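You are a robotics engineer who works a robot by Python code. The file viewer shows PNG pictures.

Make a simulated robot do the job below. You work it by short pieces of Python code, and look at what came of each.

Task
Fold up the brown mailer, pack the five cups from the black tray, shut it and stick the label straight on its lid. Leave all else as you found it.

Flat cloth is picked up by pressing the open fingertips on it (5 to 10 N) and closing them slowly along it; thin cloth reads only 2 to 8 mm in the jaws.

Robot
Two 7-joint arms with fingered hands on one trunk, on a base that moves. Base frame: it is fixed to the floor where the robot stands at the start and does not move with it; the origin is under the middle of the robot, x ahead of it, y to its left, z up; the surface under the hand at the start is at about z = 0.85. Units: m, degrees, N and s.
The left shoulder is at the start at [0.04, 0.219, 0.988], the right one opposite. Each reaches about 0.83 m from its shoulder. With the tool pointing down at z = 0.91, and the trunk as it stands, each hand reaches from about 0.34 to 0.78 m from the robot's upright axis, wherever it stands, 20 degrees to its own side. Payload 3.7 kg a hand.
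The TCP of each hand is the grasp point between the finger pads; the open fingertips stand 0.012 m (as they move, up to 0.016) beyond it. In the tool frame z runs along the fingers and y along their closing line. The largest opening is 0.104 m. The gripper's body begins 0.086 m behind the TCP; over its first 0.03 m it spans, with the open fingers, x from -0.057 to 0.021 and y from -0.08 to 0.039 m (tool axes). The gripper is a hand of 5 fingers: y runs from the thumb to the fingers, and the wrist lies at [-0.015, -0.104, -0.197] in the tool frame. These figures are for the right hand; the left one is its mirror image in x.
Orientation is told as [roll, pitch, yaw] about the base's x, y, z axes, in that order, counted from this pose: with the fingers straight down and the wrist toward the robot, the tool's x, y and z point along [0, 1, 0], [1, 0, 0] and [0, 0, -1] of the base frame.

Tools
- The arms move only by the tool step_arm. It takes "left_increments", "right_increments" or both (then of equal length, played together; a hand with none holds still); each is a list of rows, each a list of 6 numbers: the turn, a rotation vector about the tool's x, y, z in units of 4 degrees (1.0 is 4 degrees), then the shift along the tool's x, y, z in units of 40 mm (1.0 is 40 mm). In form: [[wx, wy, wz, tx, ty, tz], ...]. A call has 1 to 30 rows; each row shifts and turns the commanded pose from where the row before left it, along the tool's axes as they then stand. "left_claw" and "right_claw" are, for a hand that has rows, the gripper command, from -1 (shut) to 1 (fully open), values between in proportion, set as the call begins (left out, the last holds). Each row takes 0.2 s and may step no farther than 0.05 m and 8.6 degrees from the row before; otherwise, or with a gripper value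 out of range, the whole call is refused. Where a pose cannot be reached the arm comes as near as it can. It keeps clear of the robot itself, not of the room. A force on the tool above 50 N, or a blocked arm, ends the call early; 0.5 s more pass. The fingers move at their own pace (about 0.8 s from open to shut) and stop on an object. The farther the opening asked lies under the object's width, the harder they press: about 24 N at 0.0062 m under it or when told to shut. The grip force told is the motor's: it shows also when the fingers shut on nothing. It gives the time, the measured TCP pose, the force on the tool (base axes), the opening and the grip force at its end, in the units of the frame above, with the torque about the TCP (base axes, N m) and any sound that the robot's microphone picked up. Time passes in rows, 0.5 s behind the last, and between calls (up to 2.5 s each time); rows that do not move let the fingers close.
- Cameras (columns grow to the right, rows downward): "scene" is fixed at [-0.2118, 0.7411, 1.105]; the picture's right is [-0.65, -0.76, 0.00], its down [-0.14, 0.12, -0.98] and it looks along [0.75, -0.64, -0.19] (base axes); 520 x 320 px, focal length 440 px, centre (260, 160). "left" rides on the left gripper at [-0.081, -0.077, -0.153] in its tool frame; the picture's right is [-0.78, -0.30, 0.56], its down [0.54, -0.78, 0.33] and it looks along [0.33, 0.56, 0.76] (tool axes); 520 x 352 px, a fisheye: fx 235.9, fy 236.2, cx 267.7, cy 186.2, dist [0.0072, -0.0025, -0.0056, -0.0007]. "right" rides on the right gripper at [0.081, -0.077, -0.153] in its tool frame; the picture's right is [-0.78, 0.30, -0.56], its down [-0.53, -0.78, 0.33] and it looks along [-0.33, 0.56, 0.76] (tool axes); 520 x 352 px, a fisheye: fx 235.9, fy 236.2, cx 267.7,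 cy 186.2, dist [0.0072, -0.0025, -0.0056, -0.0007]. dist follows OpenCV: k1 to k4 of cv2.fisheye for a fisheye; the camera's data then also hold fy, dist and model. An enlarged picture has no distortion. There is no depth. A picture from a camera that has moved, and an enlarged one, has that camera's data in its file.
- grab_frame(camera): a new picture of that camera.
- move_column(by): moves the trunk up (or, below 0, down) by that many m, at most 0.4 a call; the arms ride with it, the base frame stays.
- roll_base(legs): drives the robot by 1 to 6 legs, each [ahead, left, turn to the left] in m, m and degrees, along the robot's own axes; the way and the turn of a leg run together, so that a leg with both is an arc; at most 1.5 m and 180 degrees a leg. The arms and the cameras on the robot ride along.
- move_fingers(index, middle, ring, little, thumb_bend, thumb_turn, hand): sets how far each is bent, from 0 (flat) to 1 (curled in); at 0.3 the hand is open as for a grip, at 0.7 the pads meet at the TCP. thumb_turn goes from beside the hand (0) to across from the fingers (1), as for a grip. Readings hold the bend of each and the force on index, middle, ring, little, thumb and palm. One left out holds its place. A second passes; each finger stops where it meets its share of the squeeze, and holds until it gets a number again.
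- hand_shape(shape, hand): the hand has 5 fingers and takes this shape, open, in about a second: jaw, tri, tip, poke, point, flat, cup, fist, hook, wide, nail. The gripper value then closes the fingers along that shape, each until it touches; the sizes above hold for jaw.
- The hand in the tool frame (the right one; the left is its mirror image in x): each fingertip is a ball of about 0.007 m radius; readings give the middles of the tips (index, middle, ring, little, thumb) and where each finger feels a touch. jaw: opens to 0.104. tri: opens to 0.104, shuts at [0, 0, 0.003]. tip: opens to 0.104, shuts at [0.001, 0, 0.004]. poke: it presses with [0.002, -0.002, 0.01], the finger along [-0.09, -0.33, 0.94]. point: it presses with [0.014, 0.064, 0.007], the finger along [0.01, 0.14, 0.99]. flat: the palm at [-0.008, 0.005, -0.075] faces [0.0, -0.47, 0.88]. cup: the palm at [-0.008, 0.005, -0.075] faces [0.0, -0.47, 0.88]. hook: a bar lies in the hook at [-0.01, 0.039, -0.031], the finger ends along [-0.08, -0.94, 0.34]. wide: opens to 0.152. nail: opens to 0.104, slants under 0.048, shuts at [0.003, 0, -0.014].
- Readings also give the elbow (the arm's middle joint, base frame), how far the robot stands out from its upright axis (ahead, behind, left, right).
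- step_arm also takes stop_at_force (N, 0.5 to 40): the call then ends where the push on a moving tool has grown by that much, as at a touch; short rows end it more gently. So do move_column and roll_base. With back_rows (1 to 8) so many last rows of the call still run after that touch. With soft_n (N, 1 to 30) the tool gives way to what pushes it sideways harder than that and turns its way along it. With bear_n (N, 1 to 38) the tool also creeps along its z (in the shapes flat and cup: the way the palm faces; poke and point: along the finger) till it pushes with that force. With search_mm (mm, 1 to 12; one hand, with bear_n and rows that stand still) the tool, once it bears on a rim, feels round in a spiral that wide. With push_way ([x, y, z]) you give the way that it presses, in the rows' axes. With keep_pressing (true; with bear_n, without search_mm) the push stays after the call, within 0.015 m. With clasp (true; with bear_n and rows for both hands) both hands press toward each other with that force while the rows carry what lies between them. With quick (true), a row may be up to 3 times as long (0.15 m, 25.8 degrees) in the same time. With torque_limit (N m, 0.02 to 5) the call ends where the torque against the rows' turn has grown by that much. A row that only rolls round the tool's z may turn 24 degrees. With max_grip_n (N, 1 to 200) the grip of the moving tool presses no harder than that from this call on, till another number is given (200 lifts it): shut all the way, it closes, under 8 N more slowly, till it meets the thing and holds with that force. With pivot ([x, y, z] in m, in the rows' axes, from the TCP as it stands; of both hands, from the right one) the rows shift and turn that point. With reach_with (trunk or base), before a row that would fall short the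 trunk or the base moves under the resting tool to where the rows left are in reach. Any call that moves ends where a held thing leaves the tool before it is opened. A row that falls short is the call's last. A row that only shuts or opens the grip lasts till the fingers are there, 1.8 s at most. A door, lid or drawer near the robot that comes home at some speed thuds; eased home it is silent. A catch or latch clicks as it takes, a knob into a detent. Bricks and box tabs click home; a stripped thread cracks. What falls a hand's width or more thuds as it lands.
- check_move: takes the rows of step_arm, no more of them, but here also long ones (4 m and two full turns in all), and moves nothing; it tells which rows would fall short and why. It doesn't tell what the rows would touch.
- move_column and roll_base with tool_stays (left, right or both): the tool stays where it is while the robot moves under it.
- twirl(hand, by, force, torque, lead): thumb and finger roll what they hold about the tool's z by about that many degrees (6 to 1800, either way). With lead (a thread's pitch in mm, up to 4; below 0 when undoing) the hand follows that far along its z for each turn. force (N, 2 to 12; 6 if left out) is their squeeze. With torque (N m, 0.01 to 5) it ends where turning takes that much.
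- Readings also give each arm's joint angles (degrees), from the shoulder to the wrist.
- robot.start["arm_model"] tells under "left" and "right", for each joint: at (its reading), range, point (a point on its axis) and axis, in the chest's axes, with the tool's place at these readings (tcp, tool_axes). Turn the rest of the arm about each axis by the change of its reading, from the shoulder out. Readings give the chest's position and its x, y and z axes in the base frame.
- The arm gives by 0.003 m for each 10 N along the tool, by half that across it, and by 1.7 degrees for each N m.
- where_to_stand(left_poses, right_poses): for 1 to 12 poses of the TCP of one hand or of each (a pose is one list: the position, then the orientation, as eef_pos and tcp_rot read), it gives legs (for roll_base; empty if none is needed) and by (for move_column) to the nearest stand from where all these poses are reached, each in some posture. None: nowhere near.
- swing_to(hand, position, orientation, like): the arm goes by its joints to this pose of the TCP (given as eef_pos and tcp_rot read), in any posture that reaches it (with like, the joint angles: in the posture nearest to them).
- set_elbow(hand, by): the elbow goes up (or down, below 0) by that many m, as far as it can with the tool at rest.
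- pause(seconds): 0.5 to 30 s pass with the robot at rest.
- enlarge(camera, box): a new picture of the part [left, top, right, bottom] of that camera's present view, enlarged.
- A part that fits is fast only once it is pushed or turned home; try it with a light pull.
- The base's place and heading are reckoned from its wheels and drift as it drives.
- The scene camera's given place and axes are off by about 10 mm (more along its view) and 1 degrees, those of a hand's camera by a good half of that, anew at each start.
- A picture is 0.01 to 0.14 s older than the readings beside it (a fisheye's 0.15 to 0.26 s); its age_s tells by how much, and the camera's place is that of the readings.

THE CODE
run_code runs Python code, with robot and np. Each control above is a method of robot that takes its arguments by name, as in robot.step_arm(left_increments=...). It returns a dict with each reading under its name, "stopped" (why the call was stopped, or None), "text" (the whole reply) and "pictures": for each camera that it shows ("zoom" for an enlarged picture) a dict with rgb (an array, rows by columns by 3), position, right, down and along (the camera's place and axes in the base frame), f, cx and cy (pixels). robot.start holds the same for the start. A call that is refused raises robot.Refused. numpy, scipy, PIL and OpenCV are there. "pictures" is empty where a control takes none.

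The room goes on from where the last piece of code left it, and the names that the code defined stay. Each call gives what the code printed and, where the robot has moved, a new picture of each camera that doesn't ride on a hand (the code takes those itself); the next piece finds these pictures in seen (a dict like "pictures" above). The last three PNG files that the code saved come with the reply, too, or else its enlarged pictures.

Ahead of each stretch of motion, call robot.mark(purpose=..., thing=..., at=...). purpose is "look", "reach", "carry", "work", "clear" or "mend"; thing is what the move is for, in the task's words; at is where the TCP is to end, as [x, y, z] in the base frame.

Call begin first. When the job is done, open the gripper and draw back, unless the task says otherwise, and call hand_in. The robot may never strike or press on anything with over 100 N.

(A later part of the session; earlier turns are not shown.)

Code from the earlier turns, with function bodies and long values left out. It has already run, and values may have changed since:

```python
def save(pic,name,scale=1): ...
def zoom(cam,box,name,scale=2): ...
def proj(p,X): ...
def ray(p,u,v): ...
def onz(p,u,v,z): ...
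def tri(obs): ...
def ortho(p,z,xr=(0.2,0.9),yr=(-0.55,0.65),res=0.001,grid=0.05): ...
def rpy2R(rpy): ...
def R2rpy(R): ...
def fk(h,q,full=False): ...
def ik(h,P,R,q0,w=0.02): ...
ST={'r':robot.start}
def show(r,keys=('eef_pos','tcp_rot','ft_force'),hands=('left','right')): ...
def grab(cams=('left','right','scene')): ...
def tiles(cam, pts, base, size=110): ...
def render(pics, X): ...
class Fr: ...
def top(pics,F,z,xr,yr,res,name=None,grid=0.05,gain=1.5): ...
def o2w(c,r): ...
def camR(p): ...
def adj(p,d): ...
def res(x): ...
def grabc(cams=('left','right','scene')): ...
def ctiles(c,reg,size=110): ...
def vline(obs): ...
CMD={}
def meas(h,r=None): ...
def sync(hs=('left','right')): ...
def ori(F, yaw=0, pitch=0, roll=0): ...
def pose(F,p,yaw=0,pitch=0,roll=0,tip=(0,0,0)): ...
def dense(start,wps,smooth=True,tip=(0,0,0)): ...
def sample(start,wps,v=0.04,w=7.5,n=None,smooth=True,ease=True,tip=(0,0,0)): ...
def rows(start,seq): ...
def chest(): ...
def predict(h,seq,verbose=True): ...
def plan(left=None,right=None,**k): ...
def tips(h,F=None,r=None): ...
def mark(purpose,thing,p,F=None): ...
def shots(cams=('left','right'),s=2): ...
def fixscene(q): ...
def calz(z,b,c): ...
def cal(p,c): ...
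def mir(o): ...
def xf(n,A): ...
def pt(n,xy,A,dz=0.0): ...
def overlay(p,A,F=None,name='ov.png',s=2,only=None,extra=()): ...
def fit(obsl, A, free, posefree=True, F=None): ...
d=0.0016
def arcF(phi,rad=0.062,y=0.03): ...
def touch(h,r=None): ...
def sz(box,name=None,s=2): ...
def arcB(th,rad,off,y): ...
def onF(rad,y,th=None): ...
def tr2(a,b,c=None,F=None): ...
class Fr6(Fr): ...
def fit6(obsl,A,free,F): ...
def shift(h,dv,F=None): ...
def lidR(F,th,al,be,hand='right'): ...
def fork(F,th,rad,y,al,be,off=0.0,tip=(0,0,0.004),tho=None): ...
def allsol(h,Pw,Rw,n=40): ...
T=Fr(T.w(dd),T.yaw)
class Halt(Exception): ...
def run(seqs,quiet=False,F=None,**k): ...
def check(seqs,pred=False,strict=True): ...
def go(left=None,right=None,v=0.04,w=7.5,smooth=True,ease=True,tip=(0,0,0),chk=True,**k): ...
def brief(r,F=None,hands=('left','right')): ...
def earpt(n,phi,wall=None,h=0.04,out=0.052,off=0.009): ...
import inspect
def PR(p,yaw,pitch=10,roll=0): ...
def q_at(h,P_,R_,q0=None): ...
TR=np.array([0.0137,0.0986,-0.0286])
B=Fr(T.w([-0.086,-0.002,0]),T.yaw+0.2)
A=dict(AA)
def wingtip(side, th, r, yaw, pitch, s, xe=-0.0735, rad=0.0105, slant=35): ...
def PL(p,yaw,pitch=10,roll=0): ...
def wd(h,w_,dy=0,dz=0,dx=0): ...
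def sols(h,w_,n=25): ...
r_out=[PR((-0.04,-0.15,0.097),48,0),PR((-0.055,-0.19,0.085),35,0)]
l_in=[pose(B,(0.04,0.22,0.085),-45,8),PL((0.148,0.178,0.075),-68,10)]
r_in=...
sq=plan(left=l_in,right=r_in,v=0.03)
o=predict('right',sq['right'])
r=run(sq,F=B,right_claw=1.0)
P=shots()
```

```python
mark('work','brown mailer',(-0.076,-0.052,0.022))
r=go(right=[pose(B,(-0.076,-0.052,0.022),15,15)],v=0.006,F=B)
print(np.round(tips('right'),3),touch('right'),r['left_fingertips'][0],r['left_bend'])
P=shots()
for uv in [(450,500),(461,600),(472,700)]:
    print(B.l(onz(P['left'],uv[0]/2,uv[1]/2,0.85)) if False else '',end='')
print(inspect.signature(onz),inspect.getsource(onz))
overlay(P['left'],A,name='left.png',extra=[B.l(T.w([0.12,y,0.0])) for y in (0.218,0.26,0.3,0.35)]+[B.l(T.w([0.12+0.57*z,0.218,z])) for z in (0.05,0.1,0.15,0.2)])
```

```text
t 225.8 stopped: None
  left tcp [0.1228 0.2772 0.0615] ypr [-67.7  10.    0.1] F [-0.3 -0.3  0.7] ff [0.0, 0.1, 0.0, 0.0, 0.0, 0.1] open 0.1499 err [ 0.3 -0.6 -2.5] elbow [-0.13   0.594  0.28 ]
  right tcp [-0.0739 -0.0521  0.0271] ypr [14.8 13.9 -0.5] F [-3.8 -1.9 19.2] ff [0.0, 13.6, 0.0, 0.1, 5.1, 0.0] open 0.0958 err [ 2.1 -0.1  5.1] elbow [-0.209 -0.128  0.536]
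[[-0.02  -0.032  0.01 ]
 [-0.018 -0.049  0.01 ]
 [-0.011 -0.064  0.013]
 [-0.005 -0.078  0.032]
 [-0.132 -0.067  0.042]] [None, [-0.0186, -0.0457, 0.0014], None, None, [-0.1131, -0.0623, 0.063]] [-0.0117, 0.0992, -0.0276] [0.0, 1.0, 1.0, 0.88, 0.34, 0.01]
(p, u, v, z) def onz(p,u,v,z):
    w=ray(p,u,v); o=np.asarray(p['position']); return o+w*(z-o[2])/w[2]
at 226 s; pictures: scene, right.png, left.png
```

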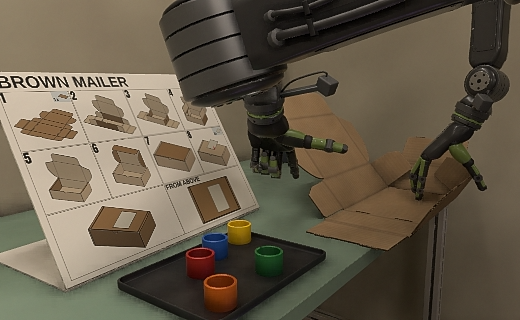

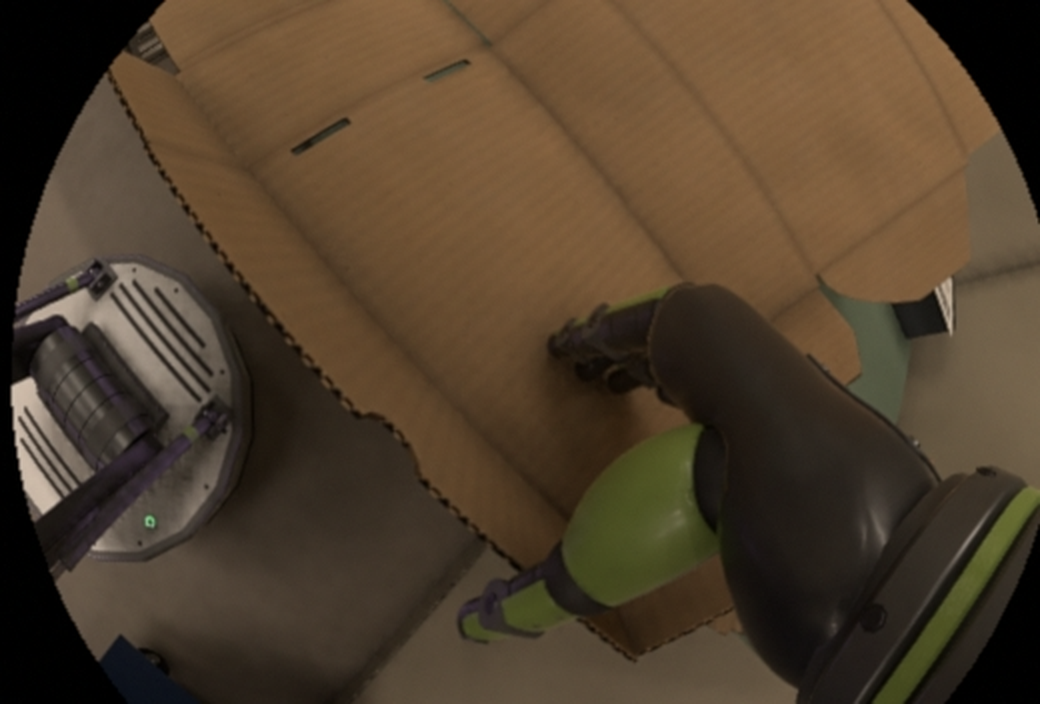

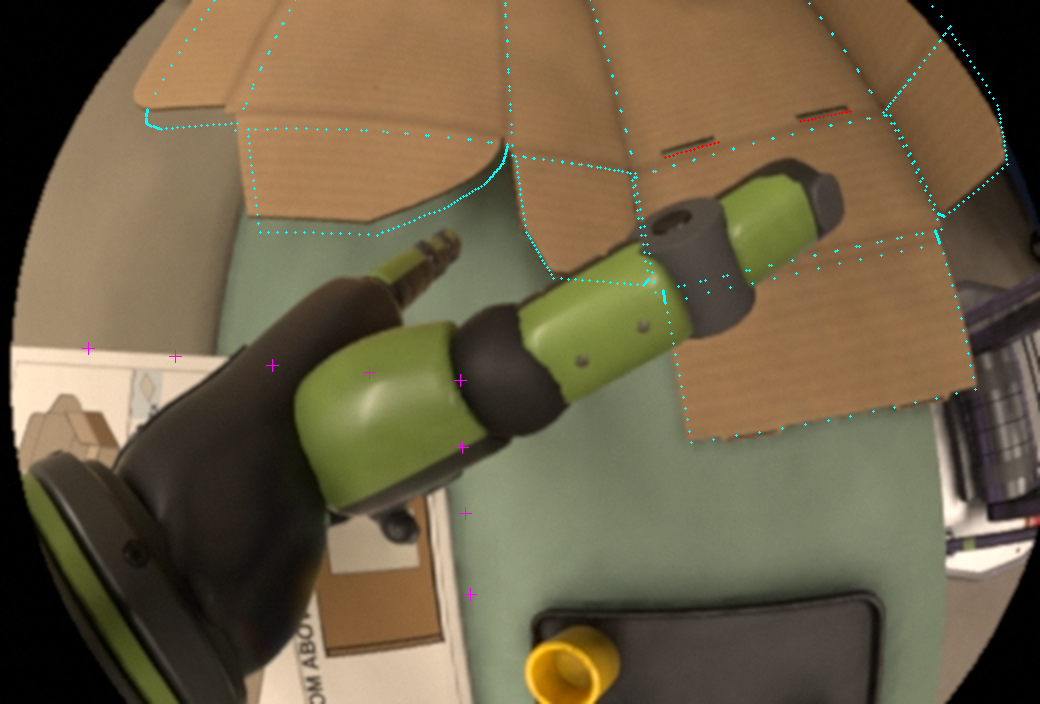

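```python
TL=np.array([-0.0117,0.0992,-0.0276])
w1=[PL((0.146,0.172,0.05),-68,10),PL((0.142,0.168,0.032),-68,10)]
w2=[PL((0.12,0.168,0.034),-70,10),PL((0.095,0.168,0.042),-72,10),PL((0.074,0.160,0.052),-74,9),PL((0.063,0.145,0.059),-75,7),PL((0.061,0.128,0.063),-74,5),PL((0.066,0.108,0.063),-72,4),PL((0.076,0.088,0.058),-70,3)]
mark('reach','brown mailer: rear left ear',(0.142,0.168,0.032))
go(left=w1,tip=TL,v=0.02,F=B,quiet=True)
mark('work','brown mailer: rear left ear',(0.076,0.088,0.058))
r=go(left=w2,tip=TL,v=0.014,F=B)
print(tips('left')[0],touch('left'))
P=shots()
AA=dict(A,eBL=130,back=43)
overlay(P['right'],AA,name='right.png'); overlay(P['left'],AA,name='left.png')
```

```text
t 231.6 stopped: None
  left tcp [0.0539 0.1862 0.0337] ypr [-70.    3.2  -0.1] F [-1.2  0.7  1.2] ff [0.7, 0.0, 0.0, 0.0, 0.0, 0.1] open 0.1503 err [ 1.3 -0.2 -1.9] elbow [-0.14   0.559  0.245]
  right tcp [-0.0752 -0.0526  0.0285] ypr [14.8 13.3 -0.3] F [-6.5 -1.9 19.9] ff [0.1, 19.5, 0.0, 0.1, 0.0, 0.1] open 0.0961 err [ 0.8 -0.6  6.5] elbow [-0.21  -0.129  0.535]
[0.0767 0.086  0.059 ] [[0.0836, 0.079, 0.0596], None, None, None, None]
at 232 s; pictures: scene, right.png, left.png
```

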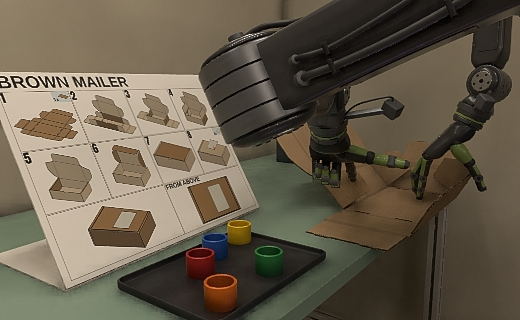

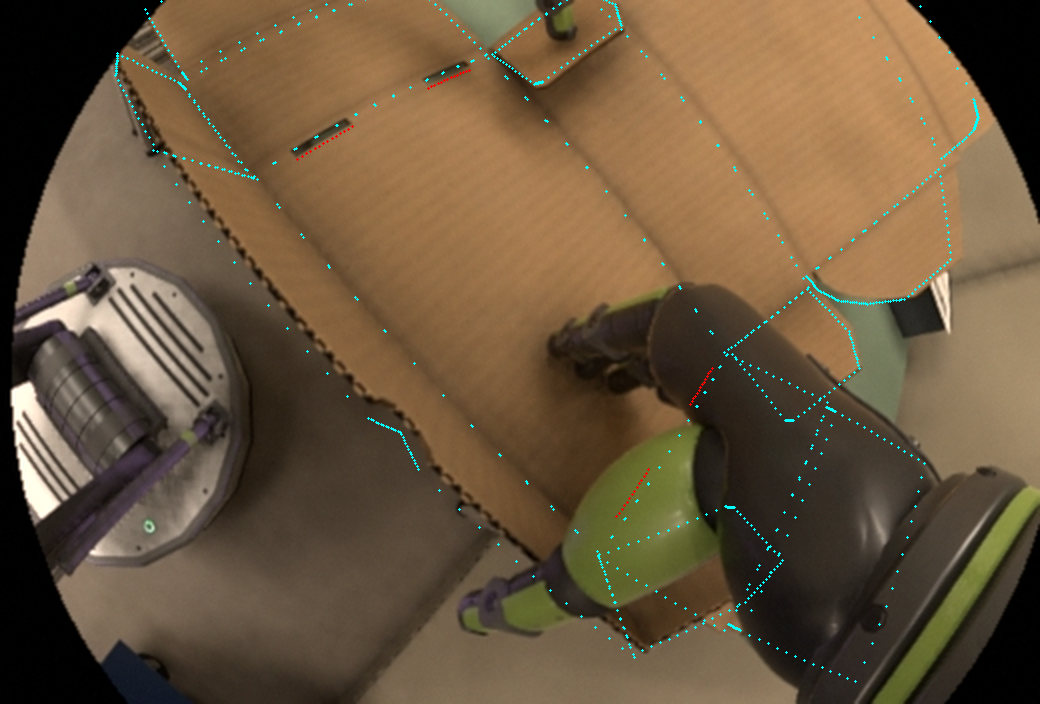

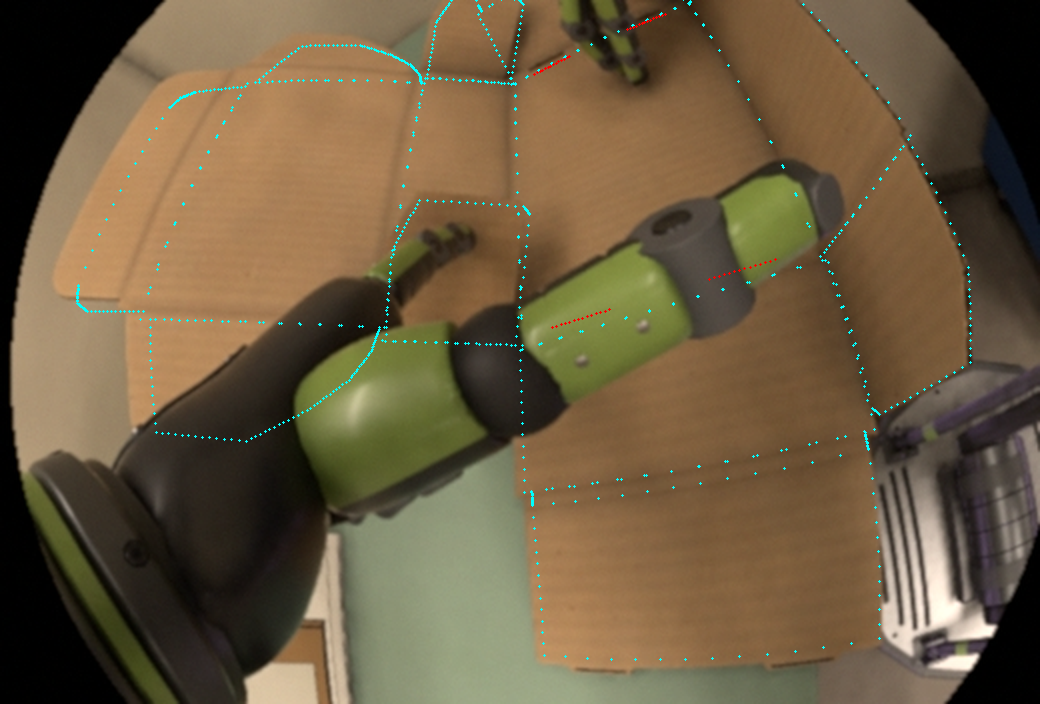

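```python
w3=[PL((0.056,0.12,0.072),-74,6),PL((0.0,0.158,0.10),-80,10),PL((-0.098,0.174,0.10),-86,12),PL((-0.14,0.172,0.066),-90,12),PL((-0.128,0.171,0.032),-90,11)]
w4=[PL((-0.106,0.171,0.032),-90,10),PL((-0.084,0.171,0.040),-90,10),PL((-0.062,0.162,0.048),-90,9),PL((-0.050,0.145,0.054),-90,7),PL((-0.047,0.128,0.058),-90,5),PL((-0.052,0.108,0.059),-90,4),PL((-0.062,0.088,0.057),-90,3)]
sq=plan(left=w3+w4,tip=TL); predict('left',sq['left']); check(sq)
mark('reach','brown mailer: front left ear',(-0.128,0.171,0.032))
go(left=w3,tip=TL,v=0.03,F=B,quiet=True)
mark('work','brown mailer: front left ear',(-0.062,0.088,0.057))
r=go(left=w4,tip=TL,v=0.014,F=B)
print(tips('left')[0],touch('left'))
P=shots()
A.update(eBL=66,back=41,lid=0,dustL=0,dustR=0,front=58)
AA=dict(A,eFL=135)
overlay(P['right'],AA,name='right.png'); overlay(P['left'],AA,name='left.png')
```

```text
left n 13 max err 0.0000 0.0 q end [ 64.  11. -89. 104.  65. -58.  -1.] elbow [-0.1478  0.5728  0.2365] wrist [-0.1223  0.2803  0.2371] min y elbow/wrist 0.571 0.280
every row is in reach
t 240.9 stopped: None
  left tcp [-0.0485  0.1855  0.0339] ypr [-89.8   3.1   0. ] F [0.8 0.1 0.1] ff [0.6, 0.1, 0.0, 0.1, 0.1, 0.1] open 0.1467 err [ 1.8 -3.  -0.7] elbow [-0.144  0.57   0.239]
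  right tcp [-0.0707 -0.0523  0.0271] ypr [15.  12.9 -0.2] F [ 0.7  0.8 15.7] ff [0.0, 15.7, 0.0, 0.1, 0.1, 0.0] open 0.0962 err [ 5.3 -0.3  5.1] elbow [-0.211 -0.133  0.533]
[-0.0657  0.0862  0.0563] [[-0.0706, 0.0787, 0.0549], None, None, None, None]
at 241 s; pictures: scene, right.png, left.png
```

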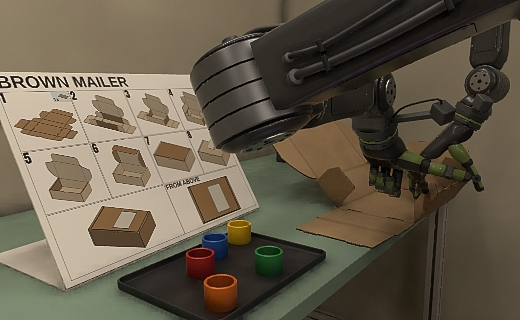

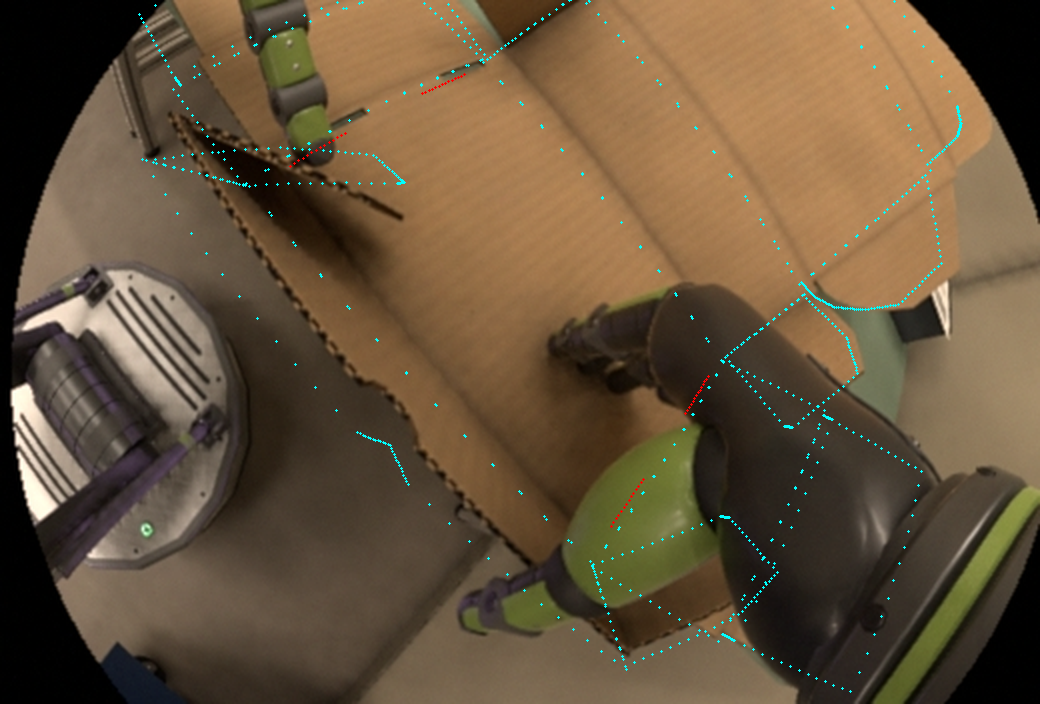

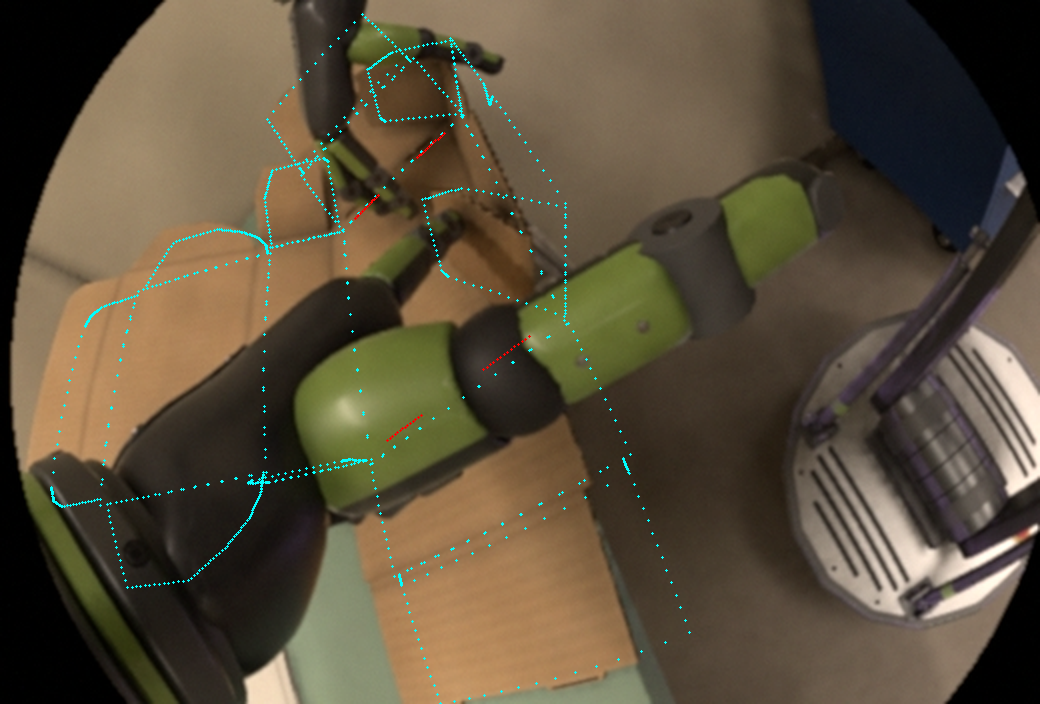

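```python
obs=[(P['left'],(637,663),'inL',(-0.0712,0.274),d),(P['left'],(585,482),'outL',(-0.0785,0.1955),d),(P['right'],(367,111),'base',(-0.025,0.116),d),(P['right'],(442,76),'base',(0.025,0.116),d),(P['right'],(483,61),'base',(0.057,0.116),d),
(P['right'],(171,117),'front',(-0.151,0.1187),0),(P['right'],(626,655),'front',(-0.151,-0.1187),0),(P['right'],(815,283),'back',(0.1505,-0.111),d),(P['right'],(402,217),'eFL',(-0.082,0.19),0)]
G,AA=fit(obs,dict(A,eFL=140),['front','back','eFL'])
overlay(P['right'],AA,F=G,name='right.png'); overlay(P['left'],AA,F=G,name='left.png')
for uv in [(622,600),(672,695)]: print(T.l(onz(P['left'],uv[0]/2,uv[1]/2,0.85)))
```

```text
origin in T [-0.0723  0.0007  0.    ] yaw in T -1.98 {'front': 55.3, 'back': 53.4, 'eFL': 156.5} res [1.2 4.2 1.  1.9 2.  2.1 3.8 1.4 0.6]
[-0.1359  0.2487  0.    ]
[-0.1409  0.2953  0.    ]
at 241 s; pictures: right.png, left.png
```

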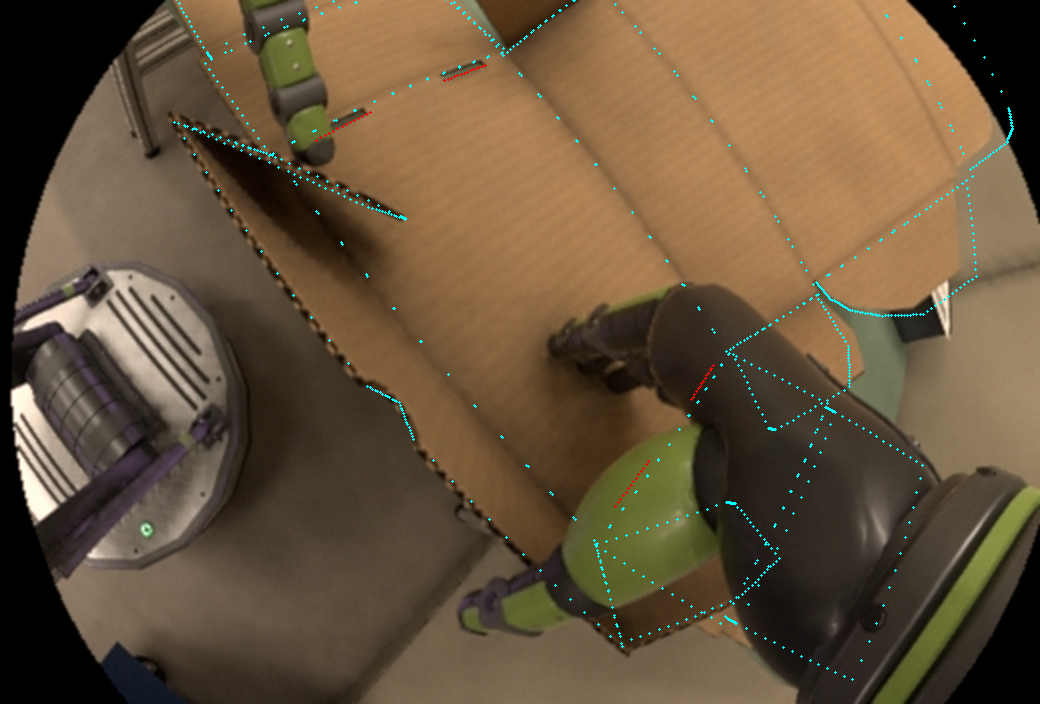

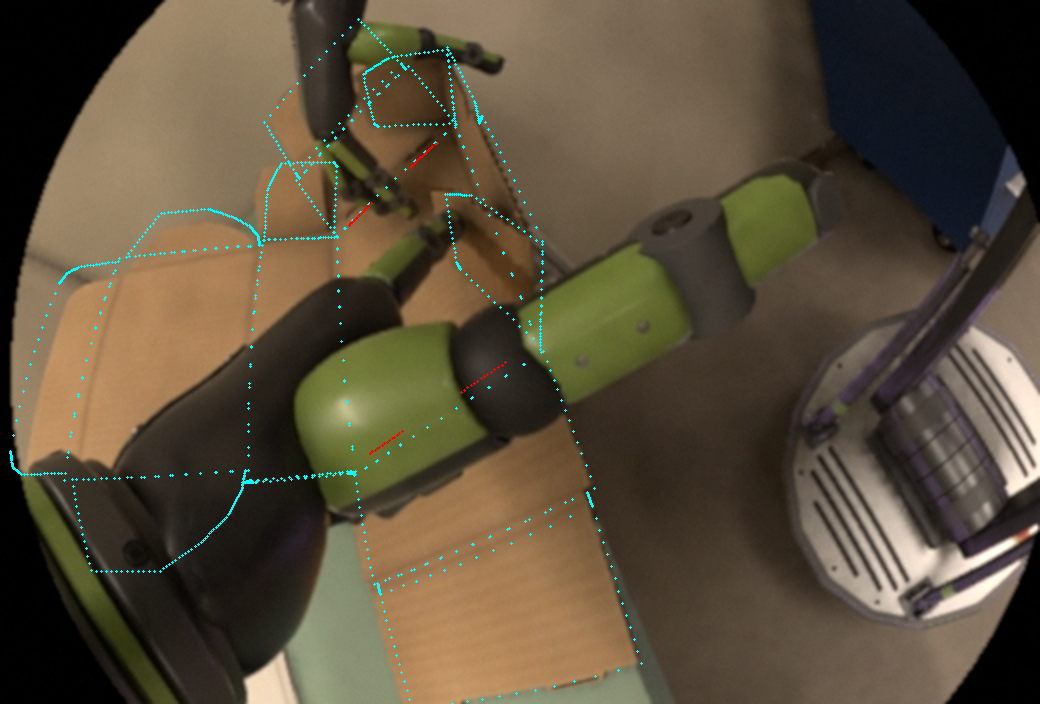

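```python
B_old=B; B=G; A.update(front=56,back=50,eFL=66)
mark('mend','brown mailer',(-0.09,-0.055,0.035))
r=go(right=[shift('right',(-0.004,0,0.012))],v=0.003,F=B)
P=shots()
overlay(P['right'],dict(A,eFL=140),name='right.png'); overlay(P['left'],dict(A,eFL=140),name='left.png')
```

```text
t 242.7 stopped: None
  left tcp [-0.0687  0.1806  0.0338] ypr [-87.8   3.1   0. ] F [ 0.3 -0.6  0.3] ff [0.2, 0.0, 0.0, 0.0, 0.0, 0.1] open 0.1484 err [ 2.3 -2.7 -0.8] elbow [-0.142  0.572  0.24 ]
  right tcp [-0.0916 -0.0585  0.0327] ypr [17.1 15.1  0. ] F [ 0.2 -0.  -0.2] ff [0.0, 0.0, 0.1, 0.1, 0.1, 0.1] open 0.0968 err [-0.  -0.3 -1.3] elbow [-0.211 -0.125  0.542]
at 243 s; pictures: scene, right.png, left.png
```

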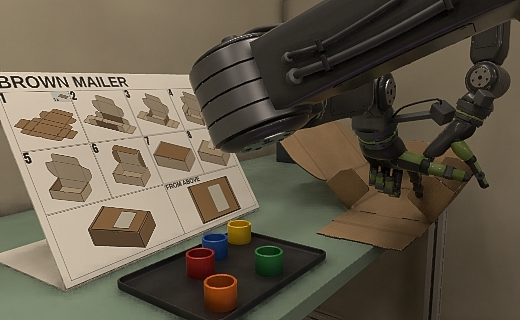

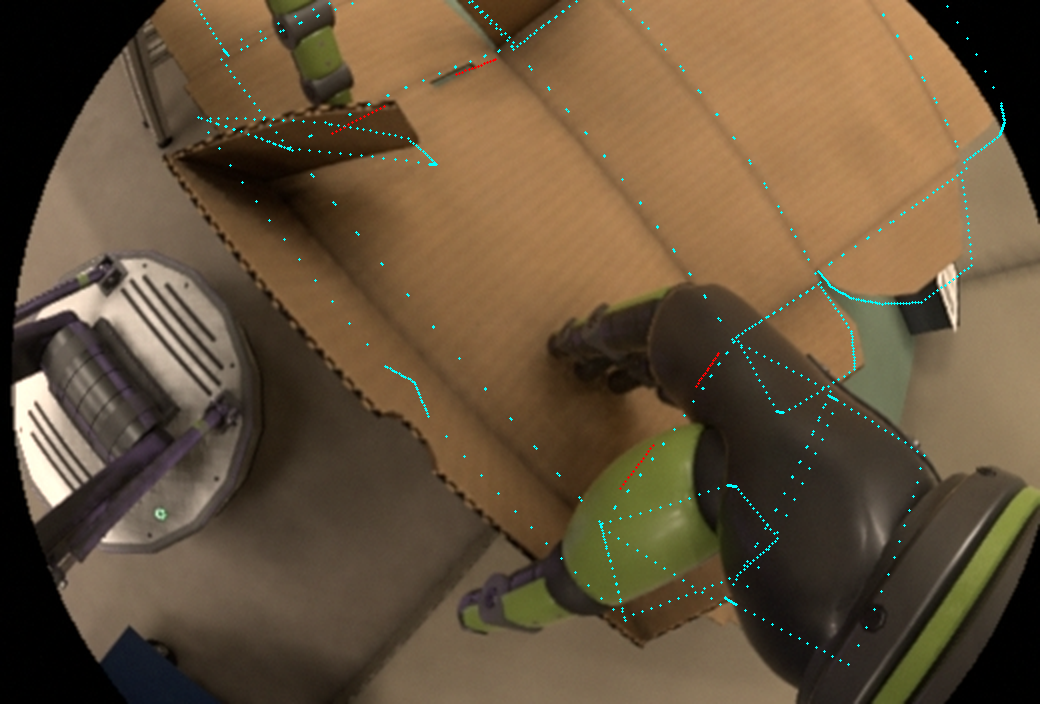

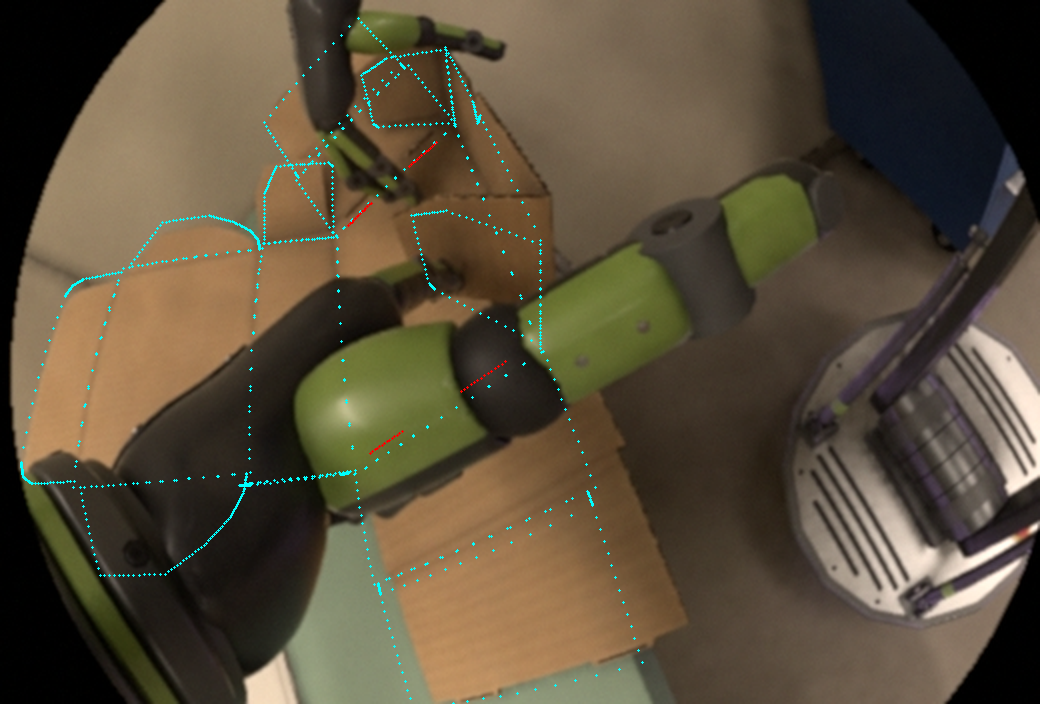

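```python
P=shots()
obs=[(P['left'],(687,621),'inL',(-0.0712,0.274),d),(P['left'],(433,701),'inL',(0.0712,0.274),d),(P['left'],(626,444),'outL',(-0.0785,0.1955),d),(P['right'],(432,83),'base',(0.025,0.116),d),(P['right'],(474,66),'base',(0.057,0.116),d),
(P['right'],(166,158),'front',(-0.151,0.1187),0),(P['right'],(641,644),'front',(-0.151,-0.1187),0),(P['right'],(820,272),'back',(0.1505,-0.111),d),(P['right'],(417,143),'eFL',(-0.082,0.19),0),(P['left'],(551,196),'front',(-0.151,0.1187),0)]
G,AA=fit(obs,dict(A,eFL=120),['front','back','eFL'])
overlay(P['right'],AA,F=G,name='right.png'); overlay(P['left'],AA,F=G,name='left.png')
print(np.round(tips('right',G),3),np.round(tips('left',G)[0],3))
```

```text
origin in T [-0.0826 -0.0036  0.    ] yaw in T 1.20 {'front': 58.1, 'back': 54.5, 'eFL': 123.1} res [1.8 4.1 1.  3.1 1.5 3.  2.8 4.1 1.6 3.1]
[[-0.031 -0.03   0.014]
 [-0.027 -0.046  0.013]
 [-0.021 -0.063  0.017]
 [-0.015 -0.077  0.036]
 [-0.14  -0.062  0.047]] [-0.06   0.095  0.049]
at 245 s; pictures: right.png, left.png
```

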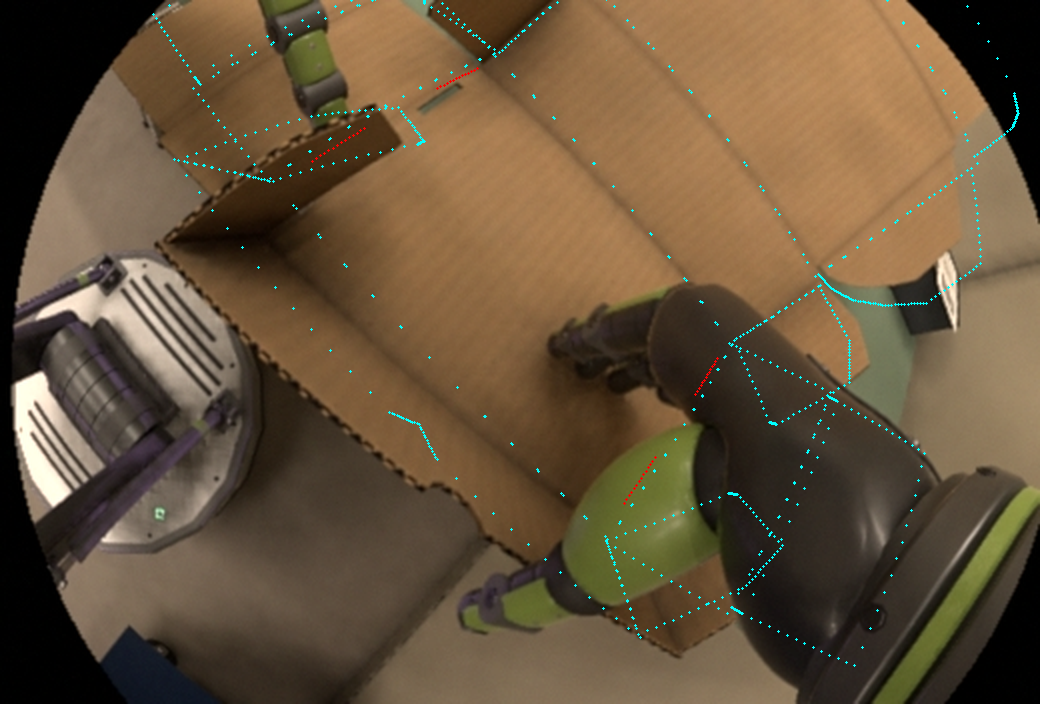

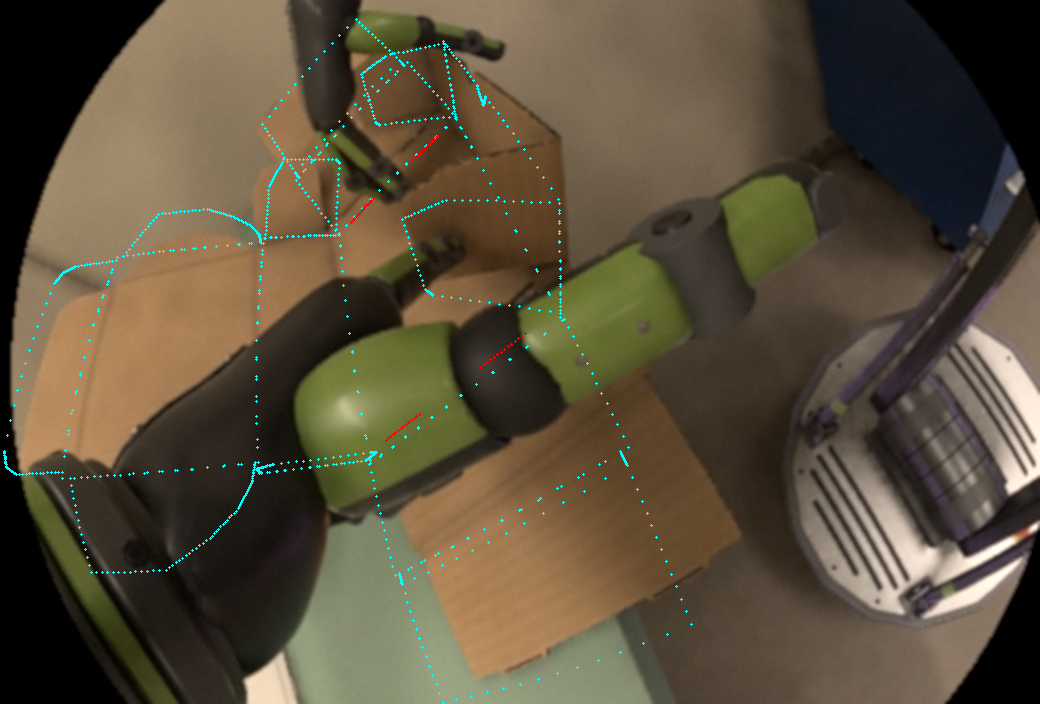

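```python
P=shots()
obs=[(P['left'],(740,534),'inL',(-0.0712,0.274),d),(P['left'],(478,677),'inL',(0.0712,0.274),d),(P['right'],(420,110),'base',(0.025,0.116),d),(P['right'],(462,86),'base',(0.057,0.116),d),
(P['right'],(158,243),'front',(-0.151,0.1187),0),(P['right'],(680,656),'front',(-0.151,-0.1187),0),(P['right'],(822,268),'back',(0.1505,-0.111),d),(P['right'],(402,145),'eFL',(-0.082,0.19),0),(P['left'],(558,142),'front',(-0.151,0.1187),0)]
G,AA=fit(obs,dict(A,eFL=100),['front','back','eFL'])
overlay(P['right'],AA,F=G,name='right.png'); overlay(P['left'],AA,F=G,name='left.png')
print(np.round(tips('right',G),3),np.round(tips('left',G)[0],3))
zs=sz([260,80,520,260],'s.png'); overlay(zs,AA,F=G,name='s.png')
```

```text
origin in T [-0.0889 -0.0167  0.    ] yaw in T 6.90 {'front': 59.0, 'back': 53.8, 'eFL': 107.3} res [2.2 2.2 2.9 0.8 3.8 3.8 4.9 1.1 3.6]
[[-0.026 -0.015  0.014]
 [-0.023 -0.03   0.013]
 [-0.02  -0.048  0.017]
 [-0.015 -0.062  0.036]
 [-0.138 -0.036  0.047]] [-0.042  0.113  0.049]
at 249 s; pictures: right.png, left.png, s.png
```

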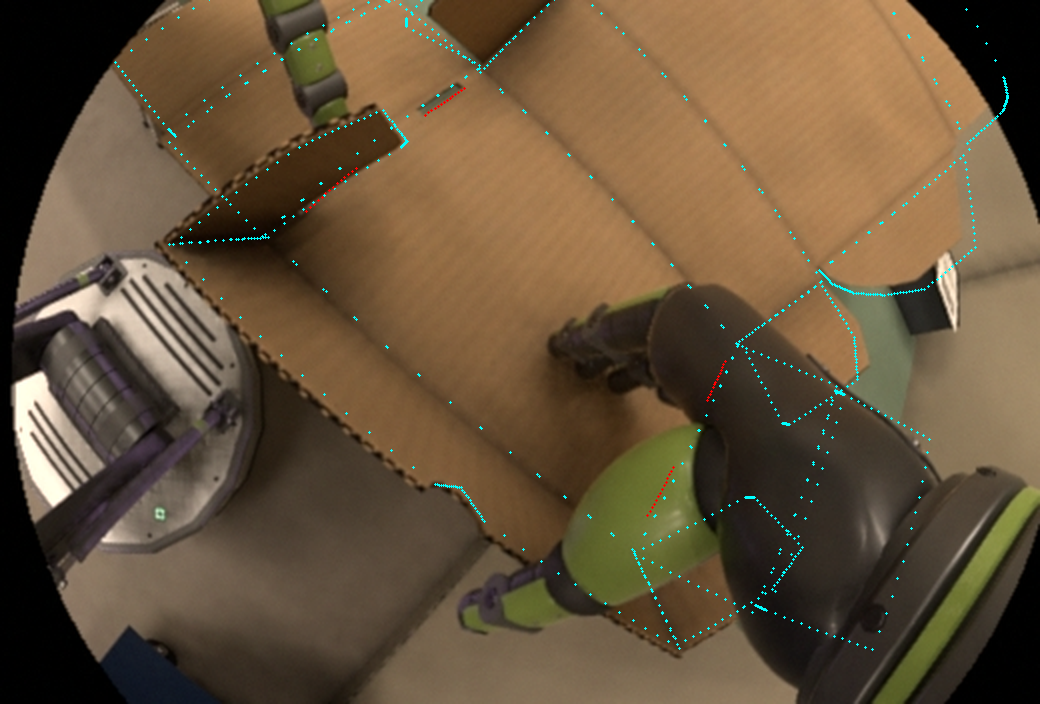

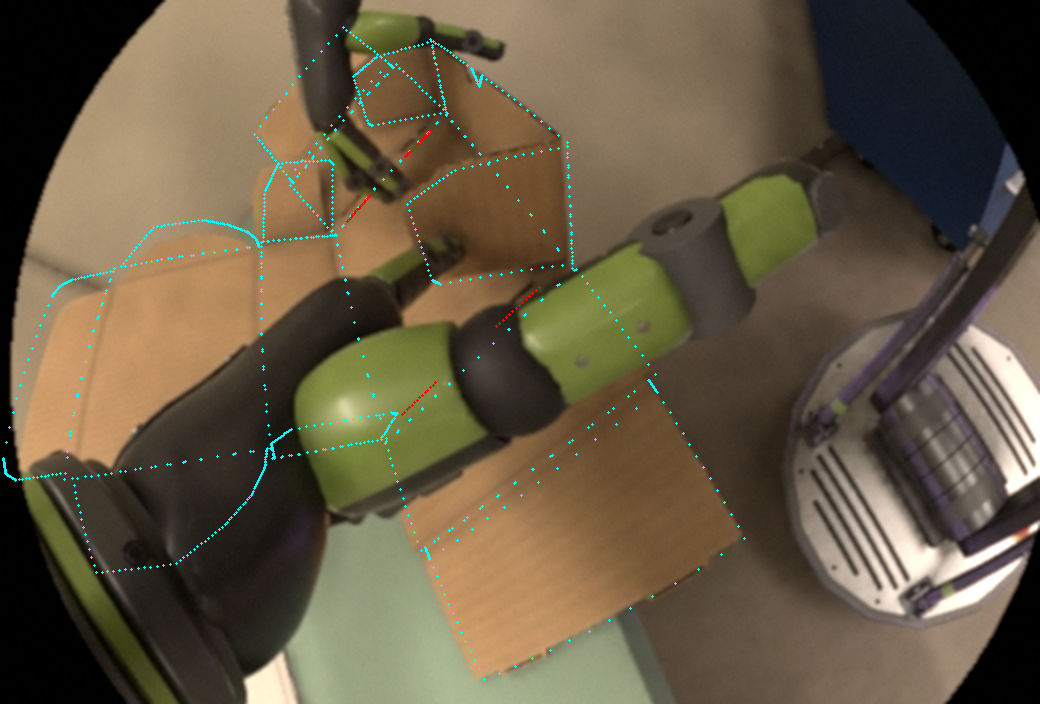

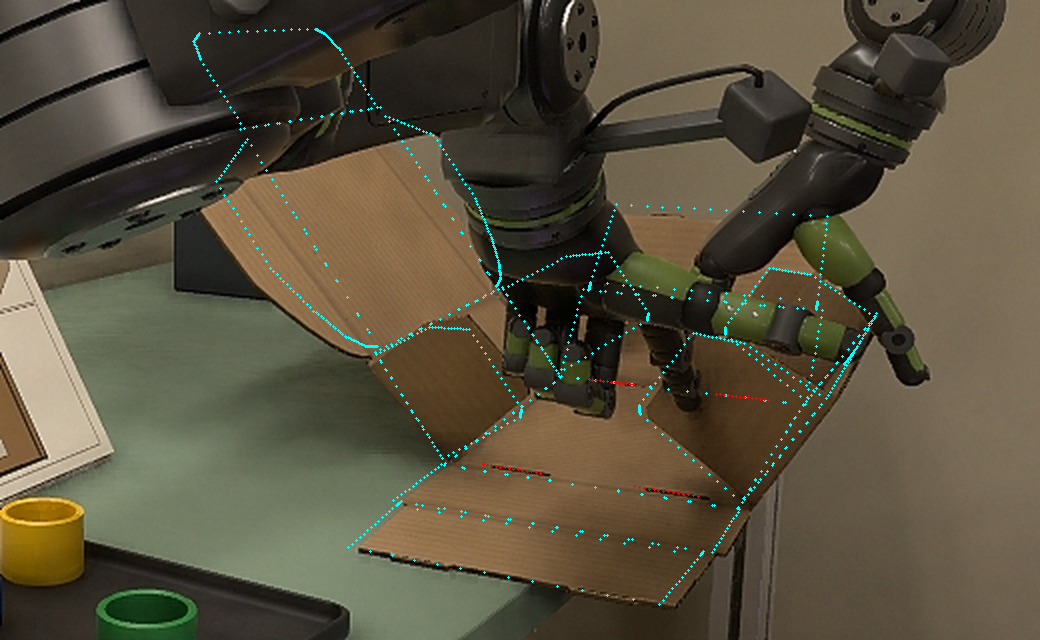

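```python
B=Fr(T.w([-0.0905,-0.0175,0]),T.yaw+7.1); A.update(front=58,back=47,eFL=68)
mark('work','brown mailer',(-0.079,-0.033,0.02))
r=go(right=[shift('right',(0.002,0,-0.0135))],v=0.005,F=B)
c,Rc=chest()
wa=[PL((-0.042,0.14,0.06),-88,4),PL((-0.05,0.175,0.07),-72,5),PL((-0.10,0.22,0.05),-50,2),PL((-0.118,0.25,0.005),-38,-4),PL((-0.095,0.25,-0.022),-36,-5),PL(wingtip(1,-4,0.12,-36,-5,0.034),-36,-5)]
wb=[PL(wingtip(1,th,0.12,yw,pt_,s),yw,pt_) for th,yw,pt_,s in [(0,-36,-5,0.034),(10,-36,-5,0.034),(20,-37,-5,0.036),(35,-40,-5,0.038),(50,-44,-4,0.04),(65,-48,-3,0.042),(80,-54,-2,0.046),(92,-60,0,0.05),(104,-65,0,0.055)]]
for w_ in wa+wb: print(np.round(B.l(w_[0]+w_[1]@TL),3))
sq=plan(left=wa+wb,tip=TL); o=predict('left',sq['left'])
for x in o[::2]: print(np.round(x[0]),round(x[1],4),np.round(x[3],3),np.round(x[4],3))
check(sq,strict=False)
```

```text
t 250.1 stopped: None
  left tcp [-0.0202  0.2066  0.0345] ypr [-96.8   3.1   0. ] F [ 0.6  1.7 -0.4] ff [0.4, 0.0, 0.0, 0.1, 0.0, 0.1] open 0.1501 err [ 0.7 -1.4 -0.1] elbow [-0.141  0.568  0.24 ]
  right tcp [-0.0746 -0.027   0.027 ] ypr [ 7.9 13.6 -0.3] F [-2.9 -0.5 21.3] ff [0.0, 16.3, 0.0, 0.1, 4.8, 0.1] open 0.0966 err [2.7 0.4 6.5] elbow [-0.208 -0.13   0.534]
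[-0.042  0.14   0.06 ]
[-0.05   0.175  0.07 ]
[-0.1   0.22  0.05]
[-0.118  0.25   0.005]
[-0.095  0.25  -0.022]
[-0.056  0.223 -0.032]
[-0.056  0.224 -0.024]
[-0.055  0.224 -0.004]
[-0.053  0.219  0.016]
[-0.05   0.204  0.043]
[-0.047  0.186  0.064]
[-0.044  0.167  0.078]
[-0.043  0.146  0.088]
[-0.044  0.127  0.094]
[-0.045  0.106  0.1  ]
left n 17 max err 0.0000 0.0 q end [ 55.   6. -87. 123.  32. -82.  47.] elbow [-0.166   0.5444  0.1935] wrist [-0.2336  0.2692  0.2698] min y elbow/wrist 0.544 0.269
[ 64.  14. -90. 109.  61. -59.   6.] 0.0 [-0.149  0.589  0.238] [-0.136  0.295  0.24 ]
[ 60.  20. -89. 124.  46. -69.  29.] 0.0 [-0.167  0.617  0.222] [-0.192  0.326  0.253]
[ 52.  20. -92. 136.  28. -84.  50.] 0.0 [-0.192  0.616  0.186] [-0.265  0.339  0.249]
[  39.   17. -103.  142.    3.  -98.   65.] 0.0 [-0.238  0.6    0.132] [-0.35   0.344  0.222]
[  30.   21. -115.  133.  -22.  -95.   78.] 0.0 [-0.29   0.616  0.106] [-0.406  0.35   0.147]
[  34.   19. -109.  125.  -15.  -87.   79.] 0.0 [-0.265  0.607  0.116] [-0.351  0.326  0.126]
[  41.   15. -102.  134.   -2.  -95.   71.] 0.0 [-0.23   0.587  0.134] [-0.329  0.318  0.201]
[ 50.   9. -91. 130.  20. -89.  58.] 0.0 [-0.186  0.561  0.171] [-0.272  0.292  0.252]
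[ 55.   6. -87. 123.  32. -82.  47.] 0.0 [-0.166  0.544  0.193] [-0.234  0.269  0.27 ]
left hand would fall short: row 7, 8, 9 (row 7: the arm would meet the robot's body; short by 0.03 m and 7.0 degrees; another posture of the arm reaches the last pose; with reach_with the robot looks for a place from which the rows are in reach)
at 252 s; pictures: scene
```

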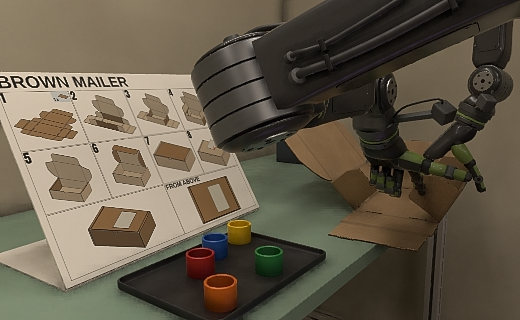

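```python
print(touch('right'),ST['r']['left_fingertips'])
P=shots()
zs=sz([300,120,520,270],'s.png'); overlay(zs,dict(A,eFL=105),name='s.png',extra=[B.l(meas('left')[0]+meas('left')[1]@np.array([x,y,-0.02])) for x in (0.011,0.028,0.045) for y in (-0.01,0.04)])
overlay(P['right'],dict(A,eFL=105),name='right.png')
KN=np.array([[x,y,-0.02] for x in (0.011,0.028,0.046) for y in (-0.01,0.04)])
def clr(w_):
    K=T.l(w_[0]+KN@w_[1].T); return np.min(np.maximum(K[:,2],-0.137-K[:,0]))-0.009
def chk1(h,wps,tip):
    sq=plan(**{h:wps},tip=tip); t=robot.check_move(**{h+'_increments':rows(CMD[h],sq[h])[:30]})['text']
    return 'OK' if 'fall short' not in t else t.split('\n')[0][:120]
for yaw,pitch,roll in [(-60,0,0),(-55,0,10),(-70,0,25),(-80,0,40),(-60,0,25),(-50,5,0),(-60,-8,15),(-70,-8,30)]:
    R_=ori(B,yaw,pitch,roll); f=B.R.T@R_@np.array([0,0.82,0.57])
    e=np.array([1.,0,0]); n=np.cross(f,e); n/=np.linalg.norm(n); n*=-np.sign(n[2])
    tp=np.array([-0.060,0.277,d])+0.0105*n+0.022*f
    w_=PL(tp,yaw,pitch,roll); w0=PL(tp-0.03*f+[0,0,-0.008],yaw,pitch,roll)
    print(yaw,pitch,roll,np.round(f,2),np.round(tp,3),'clr %.3f'%clr(w_),chk1('left',[PL((-0.042,0.14,0.06),-88,4),PL((-0.055,0.24,0.06),(yaw-88)/2,4,roll/2),w0,w_],TL))
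```

```text
[None, [-0.0195, -0.0273, 0.0025], None, None, [-0.1139, -0.0323, 0.0639]] [[-0.0116, 0.0992, -0.0279], [0.0095, -0.0061, -0.0569], [0.0246, -0.0092, -0.0638], [0.0354, -0.0097, -0.0667], [-0.108, -0.0257, -0.0791]]
-60 0 0 [ 0.41 -0.71 -0.57] [-0.051  0.268 -0.019] clr 0.018 OK
-55 0 10 [ 0.55 -0.61 -0.56] [-0.048  0.271 -0.019] clr 0.022 OK
-70 0 25 [ 0.51 -0.69 -0.52] [-0.049  0.268 -0.018] clr 0.004 OK
-80 0 40 [ 0.5  -0.74 -0.44] [-0.049  0.266 -0.017] clr 0.005 OK
-60 0 25 [ 0.62 -0.59 -0.52] [-0.046  0.271 -0.018] clr 0.015 OK
-50 5 0 [ 0.49 -0.59 -0.64] [-0.049  0.272 -0.02 ] clr 0.031 OK
-60 -8 15 [ 0.57 -0.7  -0.43] [-0.047  0.267 -0.017] clr 0.015 OK
-70 -8 30 [ 0.57 -0.73 -0.37] [-0.047  0.266 -0.016] clr 0.005 OK
at 254 s; pictures: scene, left.png, s.png, right.png
```

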